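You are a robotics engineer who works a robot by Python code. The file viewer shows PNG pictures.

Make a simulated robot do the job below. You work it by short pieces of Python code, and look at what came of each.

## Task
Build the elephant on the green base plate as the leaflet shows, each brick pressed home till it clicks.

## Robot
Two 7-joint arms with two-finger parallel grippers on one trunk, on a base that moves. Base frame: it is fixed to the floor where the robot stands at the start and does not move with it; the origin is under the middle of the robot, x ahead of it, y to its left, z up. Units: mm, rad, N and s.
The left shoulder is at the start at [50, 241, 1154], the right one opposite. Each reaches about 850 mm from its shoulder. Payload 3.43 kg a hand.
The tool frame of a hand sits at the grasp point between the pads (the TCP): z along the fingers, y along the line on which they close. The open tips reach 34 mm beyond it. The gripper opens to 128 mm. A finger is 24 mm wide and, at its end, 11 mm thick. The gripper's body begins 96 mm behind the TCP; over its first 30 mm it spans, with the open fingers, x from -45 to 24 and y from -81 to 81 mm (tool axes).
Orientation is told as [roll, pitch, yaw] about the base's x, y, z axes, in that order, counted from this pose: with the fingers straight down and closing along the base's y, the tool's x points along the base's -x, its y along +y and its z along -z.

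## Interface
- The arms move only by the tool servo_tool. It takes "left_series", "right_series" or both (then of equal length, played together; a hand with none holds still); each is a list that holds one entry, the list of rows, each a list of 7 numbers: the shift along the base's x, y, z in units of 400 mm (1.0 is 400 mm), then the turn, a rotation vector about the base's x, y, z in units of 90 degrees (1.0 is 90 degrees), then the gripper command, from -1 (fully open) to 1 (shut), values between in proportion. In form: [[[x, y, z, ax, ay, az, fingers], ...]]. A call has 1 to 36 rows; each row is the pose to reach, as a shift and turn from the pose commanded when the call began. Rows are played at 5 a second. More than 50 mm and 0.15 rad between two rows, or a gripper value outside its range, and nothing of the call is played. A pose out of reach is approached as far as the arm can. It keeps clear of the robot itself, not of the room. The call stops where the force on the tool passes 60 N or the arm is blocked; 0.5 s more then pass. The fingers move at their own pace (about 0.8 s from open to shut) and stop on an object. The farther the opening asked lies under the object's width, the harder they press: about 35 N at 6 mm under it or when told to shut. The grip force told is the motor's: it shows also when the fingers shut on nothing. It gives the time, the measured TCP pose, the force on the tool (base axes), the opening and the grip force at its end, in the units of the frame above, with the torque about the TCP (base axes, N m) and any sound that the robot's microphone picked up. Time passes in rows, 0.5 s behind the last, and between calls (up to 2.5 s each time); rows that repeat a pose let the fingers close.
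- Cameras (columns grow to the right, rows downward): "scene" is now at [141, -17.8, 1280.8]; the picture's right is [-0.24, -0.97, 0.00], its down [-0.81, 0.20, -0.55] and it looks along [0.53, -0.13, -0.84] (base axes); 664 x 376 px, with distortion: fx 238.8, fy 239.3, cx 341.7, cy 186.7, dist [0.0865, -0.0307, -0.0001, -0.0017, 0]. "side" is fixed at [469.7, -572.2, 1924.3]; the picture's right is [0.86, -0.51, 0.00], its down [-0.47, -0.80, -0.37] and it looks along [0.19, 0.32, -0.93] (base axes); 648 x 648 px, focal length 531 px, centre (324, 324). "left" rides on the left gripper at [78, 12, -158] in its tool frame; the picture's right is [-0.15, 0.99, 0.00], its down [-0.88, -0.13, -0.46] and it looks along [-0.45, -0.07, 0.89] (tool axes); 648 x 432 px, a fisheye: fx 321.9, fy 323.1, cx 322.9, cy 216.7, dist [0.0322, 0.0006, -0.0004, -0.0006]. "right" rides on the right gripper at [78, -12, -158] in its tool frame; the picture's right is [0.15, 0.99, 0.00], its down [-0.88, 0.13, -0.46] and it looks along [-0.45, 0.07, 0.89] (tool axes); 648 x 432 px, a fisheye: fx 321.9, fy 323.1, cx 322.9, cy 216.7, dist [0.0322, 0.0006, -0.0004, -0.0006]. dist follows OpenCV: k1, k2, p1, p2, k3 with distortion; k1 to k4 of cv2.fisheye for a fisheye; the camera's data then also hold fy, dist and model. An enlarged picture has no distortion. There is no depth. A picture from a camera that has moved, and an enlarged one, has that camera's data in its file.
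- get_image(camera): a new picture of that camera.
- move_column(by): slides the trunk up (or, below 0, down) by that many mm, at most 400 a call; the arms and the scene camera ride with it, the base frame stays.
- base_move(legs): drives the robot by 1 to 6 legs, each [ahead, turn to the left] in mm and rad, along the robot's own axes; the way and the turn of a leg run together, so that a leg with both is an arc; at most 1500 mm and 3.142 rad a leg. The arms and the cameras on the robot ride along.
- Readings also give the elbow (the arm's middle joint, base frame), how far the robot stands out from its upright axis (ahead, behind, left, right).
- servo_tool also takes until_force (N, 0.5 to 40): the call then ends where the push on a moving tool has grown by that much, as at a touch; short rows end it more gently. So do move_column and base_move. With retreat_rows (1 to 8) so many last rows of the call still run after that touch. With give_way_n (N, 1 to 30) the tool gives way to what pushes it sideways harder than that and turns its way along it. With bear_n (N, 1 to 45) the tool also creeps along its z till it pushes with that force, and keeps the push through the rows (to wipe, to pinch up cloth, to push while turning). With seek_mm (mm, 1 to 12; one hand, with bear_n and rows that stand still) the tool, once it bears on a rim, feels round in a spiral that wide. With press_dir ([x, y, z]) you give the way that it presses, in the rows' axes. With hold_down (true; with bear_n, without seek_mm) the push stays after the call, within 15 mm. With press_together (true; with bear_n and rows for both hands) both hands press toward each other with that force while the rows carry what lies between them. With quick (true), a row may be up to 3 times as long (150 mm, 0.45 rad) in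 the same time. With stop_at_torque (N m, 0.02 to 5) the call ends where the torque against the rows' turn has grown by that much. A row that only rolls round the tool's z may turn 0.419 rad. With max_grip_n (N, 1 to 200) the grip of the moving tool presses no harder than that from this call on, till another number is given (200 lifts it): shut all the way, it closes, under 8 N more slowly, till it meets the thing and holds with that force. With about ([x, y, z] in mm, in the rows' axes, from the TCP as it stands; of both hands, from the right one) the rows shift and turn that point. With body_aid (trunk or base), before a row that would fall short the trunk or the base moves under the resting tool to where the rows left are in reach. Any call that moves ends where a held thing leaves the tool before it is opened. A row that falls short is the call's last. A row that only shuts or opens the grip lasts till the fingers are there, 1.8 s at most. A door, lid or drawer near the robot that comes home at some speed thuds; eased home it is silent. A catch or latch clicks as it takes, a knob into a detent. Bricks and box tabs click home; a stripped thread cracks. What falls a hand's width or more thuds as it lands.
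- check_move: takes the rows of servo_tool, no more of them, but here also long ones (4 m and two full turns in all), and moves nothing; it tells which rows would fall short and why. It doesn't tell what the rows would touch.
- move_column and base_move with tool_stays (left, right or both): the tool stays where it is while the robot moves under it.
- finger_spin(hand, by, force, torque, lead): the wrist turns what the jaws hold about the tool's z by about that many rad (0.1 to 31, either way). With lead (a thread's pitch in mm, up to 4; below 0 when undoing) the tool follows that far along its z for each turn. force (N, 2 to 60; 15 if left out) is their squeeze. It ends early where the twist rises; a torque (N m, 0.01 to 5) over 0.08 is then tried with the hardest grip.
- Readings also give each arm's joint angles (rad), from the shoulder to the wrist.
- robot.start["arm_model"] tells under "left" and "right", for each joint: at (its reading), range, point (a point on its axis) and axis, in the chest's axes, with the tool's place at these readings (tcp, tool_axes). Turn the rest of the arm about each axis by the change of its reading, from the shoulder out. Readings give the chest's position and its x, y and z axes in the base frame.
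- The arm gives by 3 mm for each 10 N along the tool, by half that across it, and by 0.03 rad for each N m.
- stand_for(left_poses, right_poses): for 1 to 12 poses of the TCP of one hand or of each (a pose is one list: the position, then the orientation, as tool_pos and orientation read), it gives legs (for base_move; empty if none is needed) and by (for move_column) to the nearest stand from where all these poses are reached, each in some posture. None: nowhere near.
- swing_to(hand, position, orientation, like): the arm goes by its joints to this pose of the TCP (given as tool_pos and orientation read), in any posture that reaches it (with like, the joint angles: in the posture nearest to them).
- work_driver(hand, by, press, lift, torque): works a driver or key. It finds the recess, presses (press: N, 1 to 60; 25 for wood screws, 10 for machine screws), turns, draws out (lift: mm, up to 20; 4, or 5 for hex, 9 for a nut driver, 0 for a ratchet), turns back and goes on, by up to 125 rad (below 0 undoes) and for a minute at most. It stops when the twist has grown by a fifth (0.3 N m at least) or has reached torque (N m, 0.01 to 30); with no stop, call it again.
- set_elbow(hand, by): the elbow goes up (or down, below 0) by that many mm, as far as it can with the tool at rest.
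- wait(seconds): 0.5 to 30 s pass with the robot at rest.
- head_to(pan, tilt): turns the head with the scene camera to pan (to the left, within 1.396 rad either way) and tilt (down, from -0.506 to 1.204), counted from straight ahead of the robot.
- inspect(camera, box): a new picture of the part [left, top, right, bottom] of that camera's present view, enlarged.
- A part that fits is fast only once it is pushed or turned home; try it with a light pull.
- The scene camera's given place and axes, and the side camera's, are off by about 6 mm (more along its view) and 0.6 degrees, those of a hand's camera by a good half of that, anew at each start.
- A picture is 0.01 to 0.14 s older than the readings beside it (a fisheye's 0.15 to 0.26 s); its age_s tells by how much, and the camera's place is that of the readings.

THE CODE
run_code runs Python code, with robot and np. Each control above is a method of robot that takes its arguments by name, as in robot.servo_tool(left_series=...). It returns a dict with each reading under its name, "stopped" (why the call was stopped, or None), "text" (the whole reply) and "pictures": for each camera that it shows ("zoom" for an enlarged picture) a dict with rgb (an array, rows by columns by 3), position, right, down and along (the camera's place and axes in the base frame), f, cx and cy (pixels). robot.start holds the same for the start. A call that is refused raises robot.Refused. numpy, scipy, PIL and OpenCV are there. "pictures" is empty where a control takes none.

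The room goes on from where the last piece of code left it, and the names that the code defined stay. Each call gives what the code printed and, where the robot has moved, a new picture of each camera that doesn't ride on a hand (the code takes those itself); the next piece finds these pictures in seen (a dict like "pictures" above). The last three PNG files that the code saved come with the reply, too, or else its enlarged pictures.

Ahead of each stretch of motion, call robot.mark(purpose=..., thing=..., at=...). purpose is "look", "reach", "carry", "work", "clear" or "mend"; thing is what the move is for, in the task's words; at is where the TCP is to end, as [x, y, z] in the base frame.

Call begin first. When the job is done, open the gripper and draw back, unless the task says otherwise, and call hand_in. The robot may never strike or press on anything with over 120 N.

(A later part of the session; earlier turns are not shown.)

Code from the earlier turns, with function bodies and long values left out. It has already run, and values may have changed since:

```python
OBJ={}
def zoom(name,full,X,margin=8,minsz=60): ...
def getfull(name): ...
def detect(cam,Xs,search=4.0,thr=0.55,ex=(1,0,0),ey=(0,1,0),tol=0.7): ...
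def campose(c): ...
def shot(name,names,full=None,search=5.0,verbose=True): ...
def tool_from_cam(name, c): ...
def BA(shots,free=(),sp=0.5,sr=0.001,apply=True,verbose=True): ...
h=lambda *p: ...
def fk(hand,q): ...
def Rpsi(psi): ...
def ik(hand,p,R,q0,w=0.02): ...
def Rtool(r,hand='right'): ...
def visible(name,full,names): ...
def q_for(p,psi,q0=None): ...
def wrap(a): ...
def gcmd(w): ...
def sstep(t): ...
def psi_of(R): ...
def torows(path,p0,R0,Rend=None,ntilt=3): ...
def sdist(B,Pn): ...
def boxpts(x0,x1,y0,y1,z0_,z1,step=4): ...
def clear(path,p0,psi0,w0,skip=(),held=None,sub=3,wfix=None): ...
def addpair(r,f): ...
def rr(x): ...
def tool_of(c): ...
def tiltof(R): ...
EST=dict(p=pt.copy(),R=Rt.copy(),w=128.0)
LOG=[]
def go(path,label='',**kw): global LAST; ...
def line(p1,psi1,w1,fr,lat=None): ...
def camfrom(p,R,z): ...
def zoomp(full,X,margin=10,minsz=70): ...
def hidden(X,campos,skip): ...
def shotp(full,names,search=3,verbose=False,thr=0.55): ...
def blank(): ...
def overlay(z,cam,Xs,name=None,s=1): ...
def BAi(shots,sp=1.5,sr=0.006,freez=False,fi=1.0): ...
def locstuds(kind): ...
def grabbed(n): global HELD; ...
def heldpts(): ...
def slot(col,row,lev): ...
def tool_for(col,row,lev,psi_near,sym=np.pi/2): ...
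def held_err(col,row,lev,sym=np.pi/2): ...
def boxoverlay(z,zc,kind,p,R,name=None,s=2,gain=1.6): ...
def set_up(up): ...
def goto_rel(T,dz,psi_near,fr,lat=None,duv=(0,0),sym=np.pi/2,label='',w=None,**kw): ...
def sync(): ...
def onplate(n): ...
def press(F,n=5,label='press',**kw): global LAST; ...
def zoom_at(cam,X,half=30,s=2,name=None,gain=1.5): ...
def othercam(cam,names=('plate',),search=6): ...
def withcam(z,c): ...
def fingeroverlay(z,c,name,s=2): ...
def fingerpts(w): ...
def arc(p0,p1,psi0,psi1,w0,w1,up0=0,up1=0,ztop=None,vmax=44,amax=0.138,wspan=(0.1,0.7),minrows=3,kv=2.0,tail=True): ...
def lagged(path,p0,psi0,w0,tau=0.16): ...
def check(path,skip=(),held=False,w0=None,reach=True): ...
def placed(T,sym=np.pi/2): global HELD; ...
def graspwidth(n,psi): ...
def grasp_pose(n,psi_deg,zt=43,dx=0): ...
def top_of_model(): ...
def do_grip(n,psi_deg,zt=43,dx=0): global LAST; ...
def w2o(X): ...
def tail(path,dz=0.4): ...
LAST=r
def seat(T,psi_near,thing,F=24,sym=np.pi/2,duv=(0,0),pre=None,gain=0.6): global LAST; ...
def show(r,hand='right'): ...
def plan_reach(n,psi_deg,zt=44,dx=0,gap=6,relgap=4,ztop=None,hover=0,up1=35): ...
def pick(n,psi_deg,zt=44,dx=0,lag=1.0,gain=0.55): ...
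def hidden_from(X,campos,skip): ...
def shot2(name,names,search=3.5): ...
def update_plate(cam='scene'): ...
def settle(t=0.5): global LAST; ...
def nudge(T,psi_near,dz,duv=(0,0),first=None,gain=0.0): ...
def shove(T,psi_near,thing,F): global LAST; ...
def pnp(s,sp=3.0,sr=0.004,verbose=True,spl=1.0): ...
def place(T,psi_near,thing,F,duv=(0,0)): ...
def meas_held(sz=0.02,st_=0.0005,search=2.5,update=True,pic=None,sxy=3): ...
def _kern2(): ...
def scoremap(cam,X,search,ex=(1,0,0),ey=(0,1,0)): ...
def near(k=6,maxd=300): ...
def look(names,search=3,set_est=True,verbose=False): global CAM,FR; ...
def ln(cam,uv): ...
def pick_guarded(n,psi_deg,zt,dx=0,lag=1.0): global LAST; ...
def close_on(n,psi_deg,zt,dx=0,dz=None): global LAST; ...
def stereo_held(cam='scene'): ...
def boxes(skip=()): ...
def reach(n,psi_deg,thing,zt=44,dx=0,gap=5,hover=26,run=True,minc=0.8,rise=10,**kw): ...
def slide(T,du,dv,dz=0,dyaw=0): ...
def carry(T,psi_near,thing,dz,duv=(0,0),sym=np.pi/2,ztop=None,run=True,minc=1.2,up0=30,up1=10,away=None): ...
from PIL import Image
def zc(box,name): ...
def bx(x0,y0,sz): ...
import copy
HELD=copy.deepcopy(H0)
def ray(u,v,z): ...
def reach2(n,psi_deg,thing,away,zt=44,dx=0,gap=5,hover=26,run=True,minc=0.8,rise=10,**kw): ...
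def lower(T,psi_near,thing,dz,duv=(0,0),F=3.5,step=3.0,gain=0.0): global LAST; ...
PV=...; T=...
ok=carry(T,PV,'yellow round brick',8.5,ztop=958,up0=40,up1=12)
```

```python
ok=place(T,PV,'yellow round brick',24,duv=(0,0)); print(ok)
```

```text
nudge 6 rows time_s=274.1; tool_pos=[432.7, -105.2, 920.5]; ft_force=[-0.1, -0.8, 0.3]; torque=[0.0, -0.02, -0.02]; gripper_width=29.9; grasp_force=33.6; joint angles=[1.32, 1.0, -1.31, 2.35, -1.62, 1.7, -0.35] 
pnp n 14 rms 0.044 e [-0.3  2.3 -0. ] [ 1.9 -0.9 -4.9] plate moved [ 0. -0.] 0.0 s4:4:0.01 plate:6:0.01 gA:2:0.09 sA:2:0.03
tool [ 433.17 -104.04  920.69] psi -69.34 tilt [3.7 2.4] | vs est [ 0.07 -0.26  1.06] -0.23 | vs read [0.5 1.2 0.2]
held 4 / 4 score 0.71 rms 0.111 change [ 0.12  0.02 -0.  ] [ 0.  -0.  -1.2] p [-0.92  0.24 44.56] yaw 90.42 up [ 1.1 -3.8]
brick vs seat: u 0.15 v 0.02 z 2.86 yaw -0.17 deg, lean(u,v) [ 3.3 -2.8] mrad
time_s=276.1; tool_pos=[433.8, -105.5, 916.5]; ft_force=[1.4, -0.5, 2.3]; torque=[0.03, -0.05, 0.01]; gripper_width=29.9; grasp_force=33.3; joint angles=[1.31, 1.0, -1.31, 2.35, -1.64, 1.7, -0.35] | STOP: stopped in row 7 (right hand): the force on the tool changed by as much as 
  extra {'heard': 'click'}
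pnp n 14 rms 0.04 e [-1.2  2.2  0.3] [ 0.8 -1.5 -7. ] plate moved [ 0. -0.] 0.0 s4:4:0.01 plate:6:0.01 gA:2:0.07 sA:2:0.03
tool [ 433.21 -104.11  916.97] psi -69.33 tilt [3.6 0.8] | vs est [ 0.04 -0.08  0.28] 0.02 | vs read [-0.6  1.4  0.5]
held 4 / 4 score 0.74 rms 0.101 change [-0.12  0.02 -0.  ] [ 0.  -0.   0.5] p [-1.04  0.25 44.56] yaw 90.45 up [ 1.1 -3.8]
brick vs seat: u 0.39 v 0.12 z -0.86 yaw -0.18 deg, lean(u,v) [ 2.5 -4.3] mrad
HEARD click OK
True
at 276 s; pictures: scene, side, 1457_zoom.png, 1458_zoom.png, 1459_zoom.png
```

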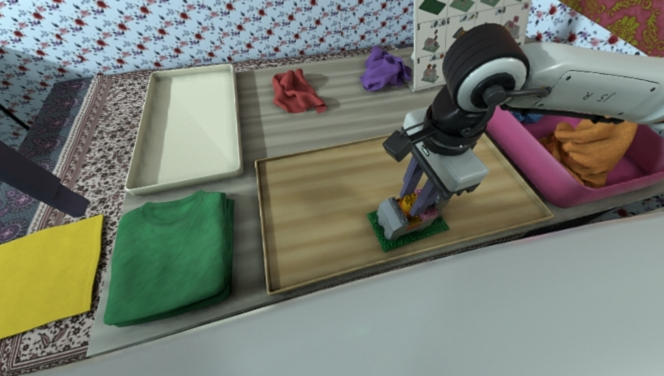

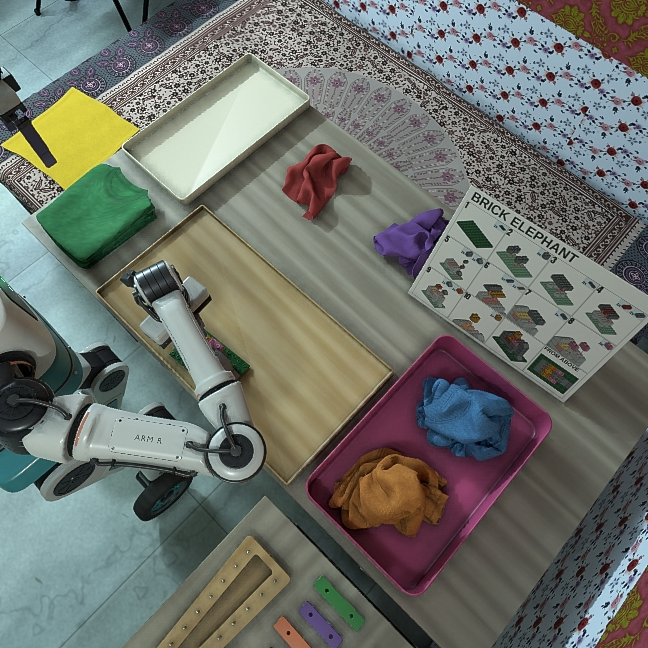

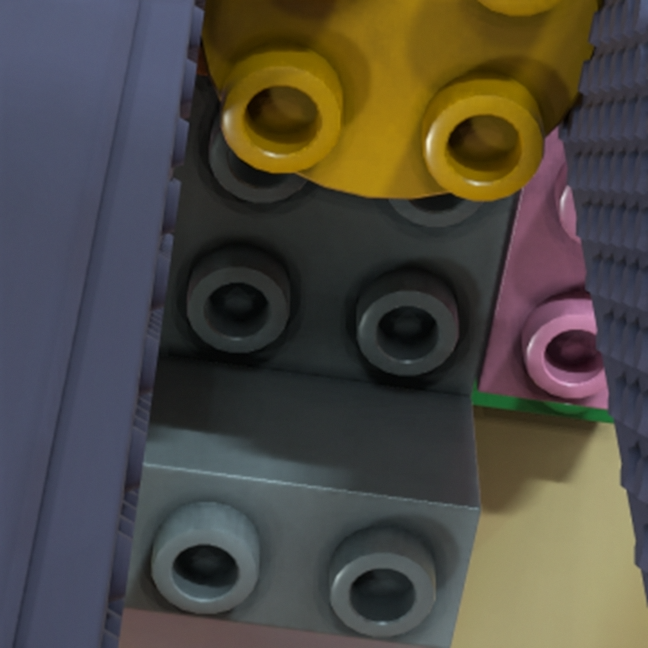

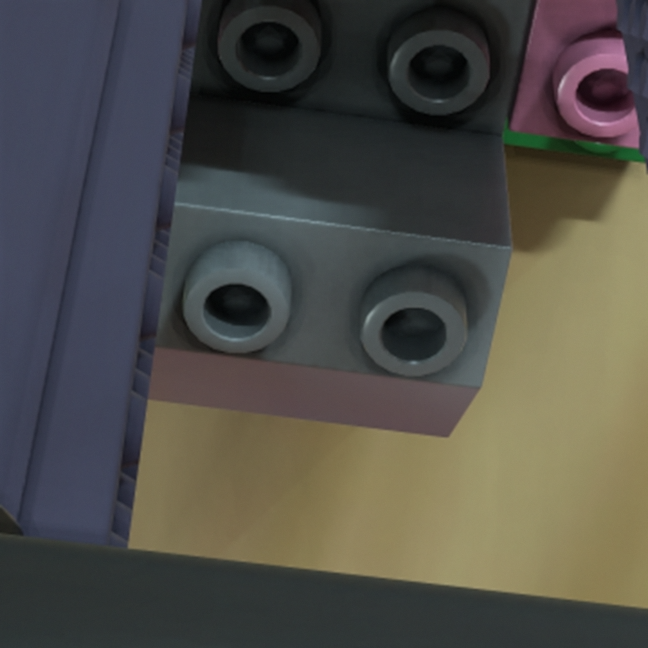

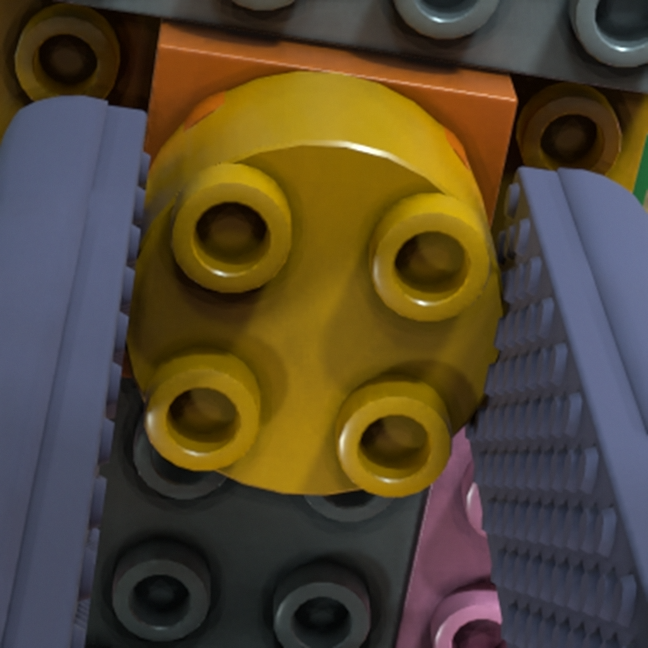

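```python
placed(T)
p0=EST['p'].copy(); psi=psi_of(EST['R']); wrel=LAST['right_gripper_width']+1.6+10
tgt=np.array([440.,-300,1030])
path=tail([(p0,psi,wrel),(p0+[0,0,0.3],psi,wrel)]+arc(p0+[0,0,0.3],tgt,psi,psi,wrel,110,up0=55,up1=0))
print(np.array([np.r_[p,w] for p,_,w in path]).round(0))
c,ok=check(path)
if ok and c>2 and max(p[2] for p,_,_ in path)<1060:
    robot.mark(purpose='clear',thing='the finished elephant',at=tgt.tolist())
    EST['p']=EST['p']-[0,0,0.4*max(0,LAST['right_ft_force'][2])]
    go(path,'clear')
```

```text
[[ 433. -104.  917.   42.]
 [ 433. -104.  917.   42.]
 [ 433. -104.  921.   42.]
 [ 433. -104.  938.   42.]
 [ 433. -104.  958.   42.]
 [ 434. -118.  975.   42.]
 [ 435. -154.  987.   53.]
 [ 436. -193.  998.   85.]
 [ 438. -232. 1010.  109.]
 [ 439. -265. 1020.  110.]
 [ 440. -288. 1027.  110.]
 [ 440. -298. 1030.  110.]
 [ 440. -300. 1030.  110.]
 [ 440. -300. 1030.  110.]]
14 rows; clearance [(4.6, 'ry')]
every row is in reach
clear 14 rows time_s=279.2; tool_pos=[440.5, -302.5, 1029.9]; ft_force=[0.0, 0.5, 0.1]; torque=[0.02, -0.01, 0.0]; gripper_width=110.0; grasp_force=0.0; joint angles=[1.44, 1.68, -1.02, 2.26, -1.29, 1.88, -1.04]
at 279 s; pictures: scene, side
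```

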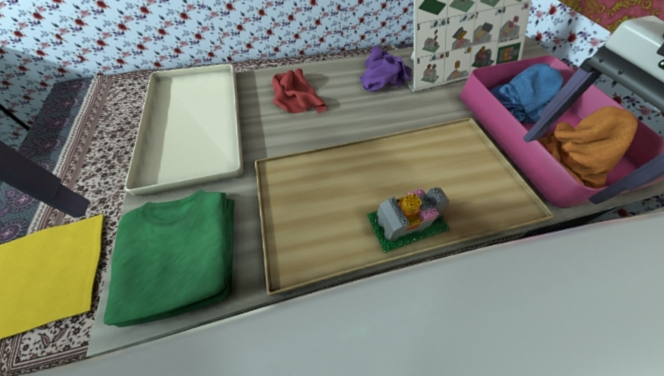

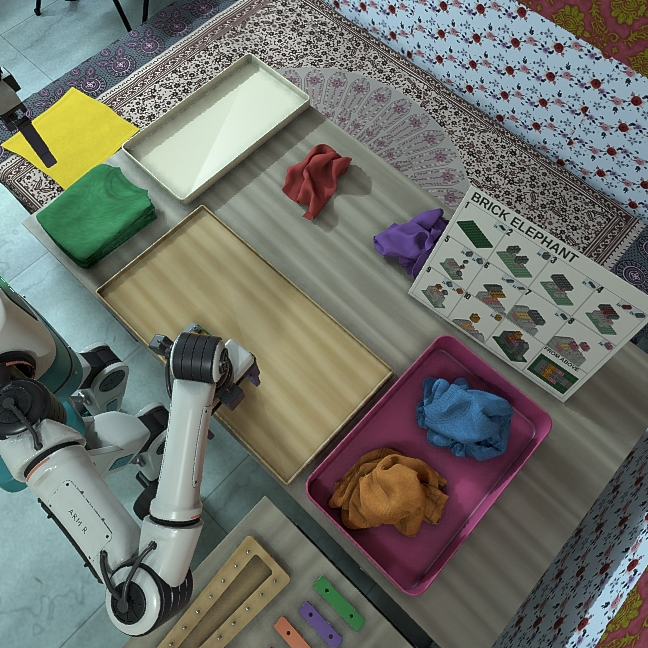

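```python
X=slot(4.5,2.5,45)
z=zoom_at('scene',X,150,name='a.png')
fr=robot.get_image(camera='right')['pictures']['right']; Image.fromarray(fr['rgb']).resize((1296,864),Image.LANCZOS).save('b.png')
zc(bx(215,385,130),'c.png')
```

```text
at 279 s; pictures: a.png, b.png, c.png
```

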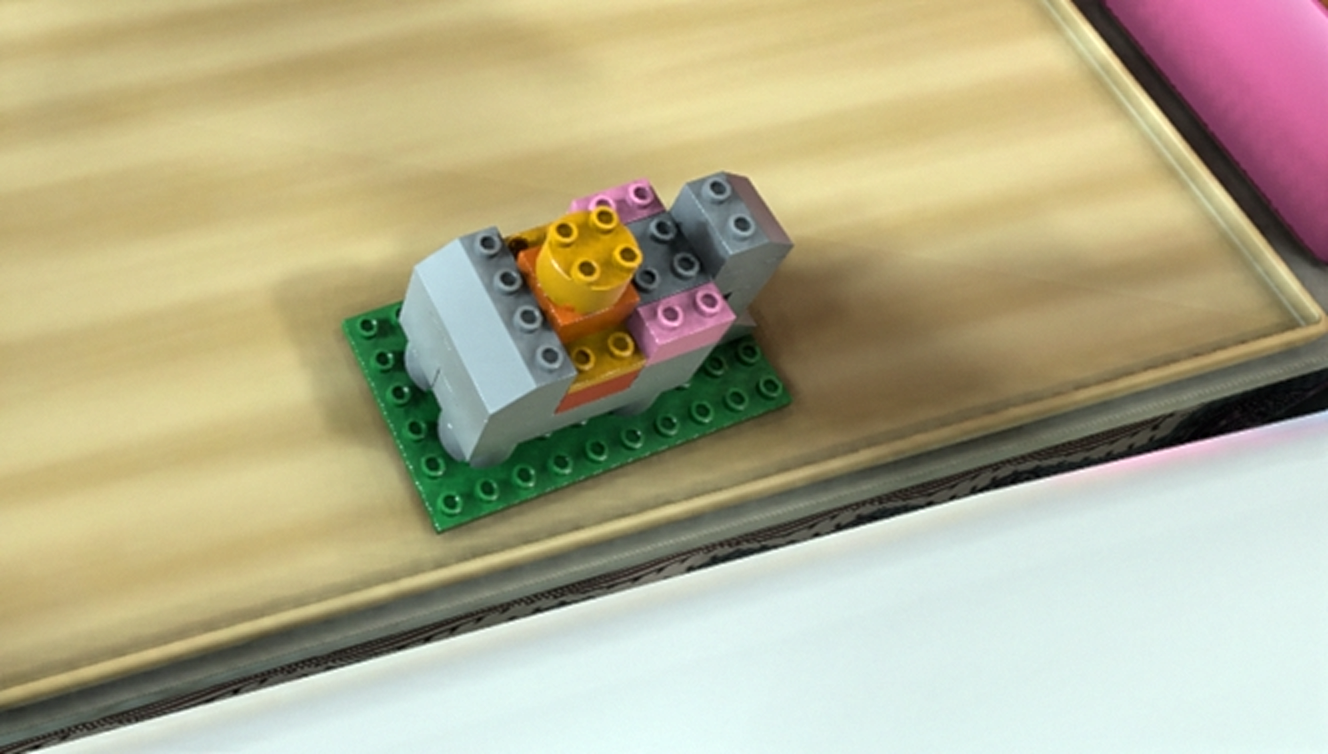

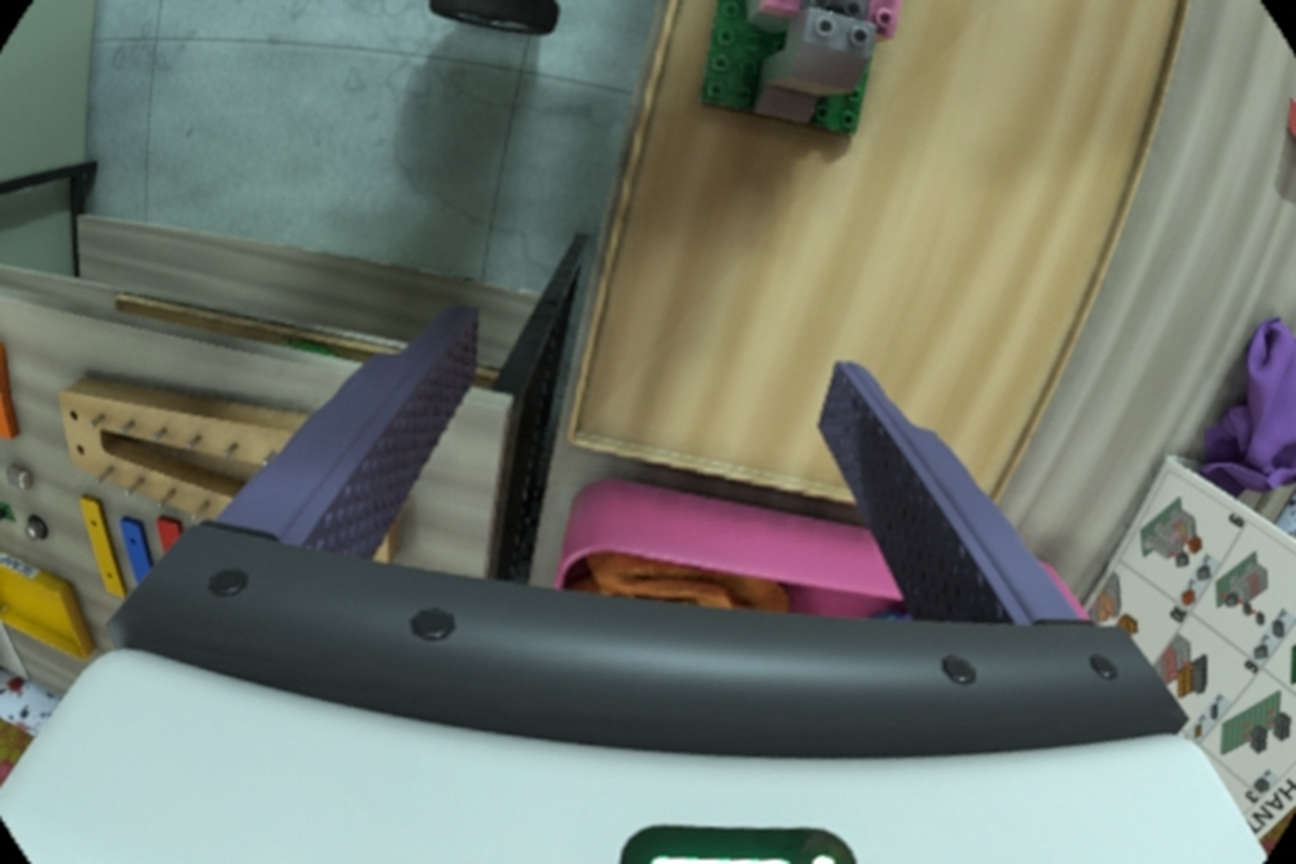

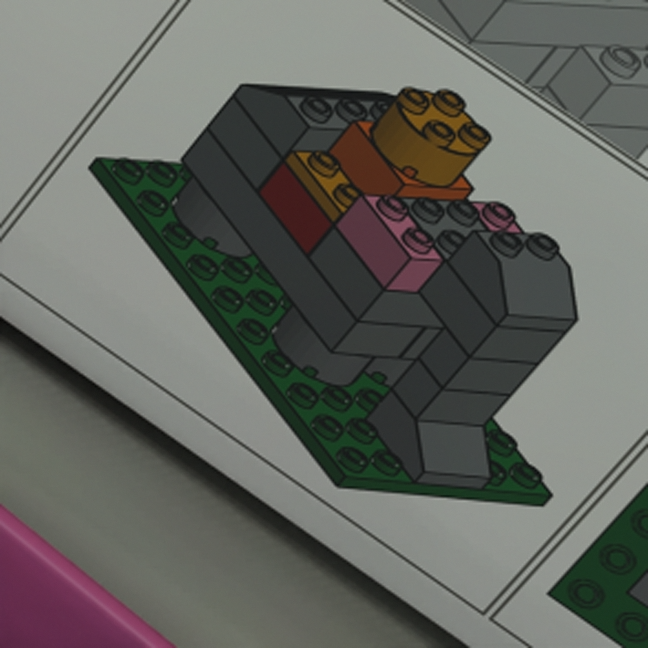

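```python
a=robot.inspect(camera='right',box=[345,0,453,72])['pictures']['zoom']['rgb']
Image.fromarray((255*(a/255.)**0.6).astype('uint8')).resize((1296,int(1296*a.shape[0]/a.shape[1])),Image.LANCZOS).save('a.png')
z=zoom_at('scene',slot(4.5,1.5,50),95,name='b.png')
print(len([n for n,o in OBJ.items() if 'slot' in o]),'pieces placed')
print([(t,'click' in x) for t,x in LOG][-25:])
```

```text
20 pieces placed
[('reach', False), ('down', False), ('close', False), ('carry', False), ('nudge', False), ('pink 1x2 brick (near ear)', True), ('reach', False), ('pick', False), ('carry', False), ('lower', False), ('slide', False), ('lower', False), ('orange 2x2 brick', True), ('reach', False), ('down', False), ('close', False), ('carry', False), ('nudge', False), ('grey 2x2 slope (forehead)', True), ('reach', False), ('pick', False), ('carry', False), ('nudge', False), ('yellow round brick', True), ('clear', False)]
at 279 s; pictures: a.png, b.png
```

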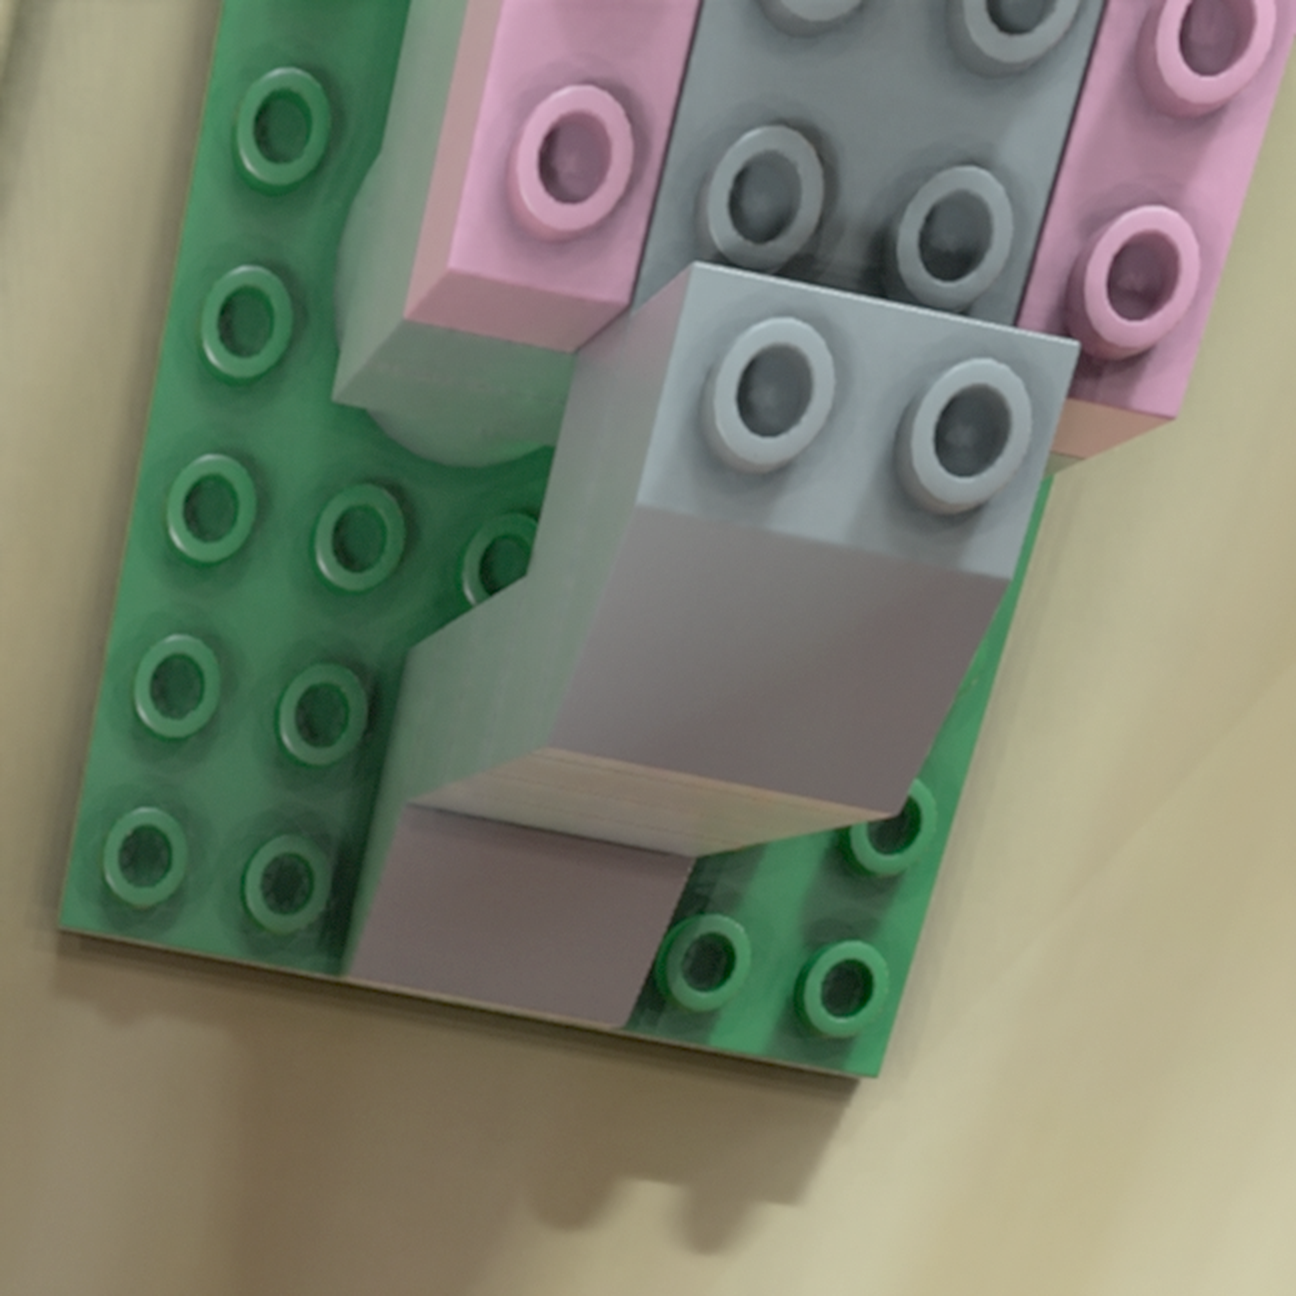

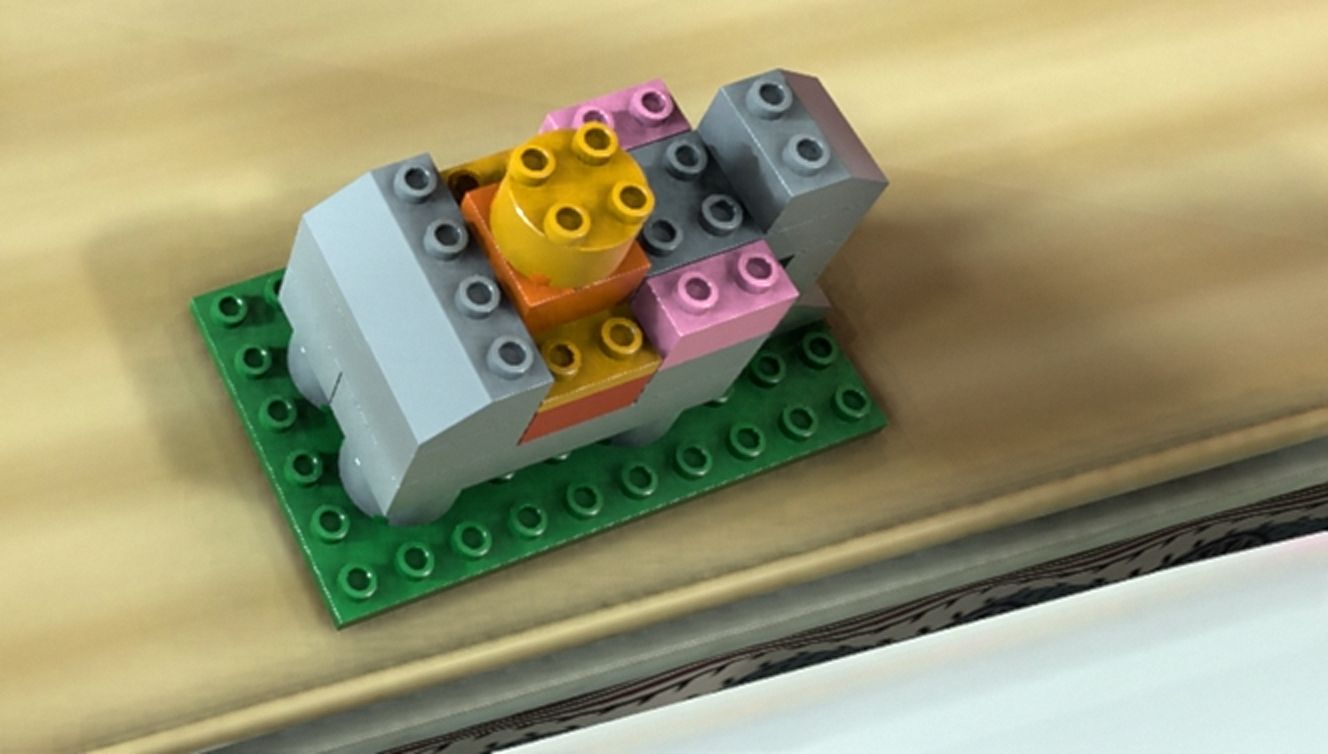

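Request:
hand_in()

```text
Handed in.
```

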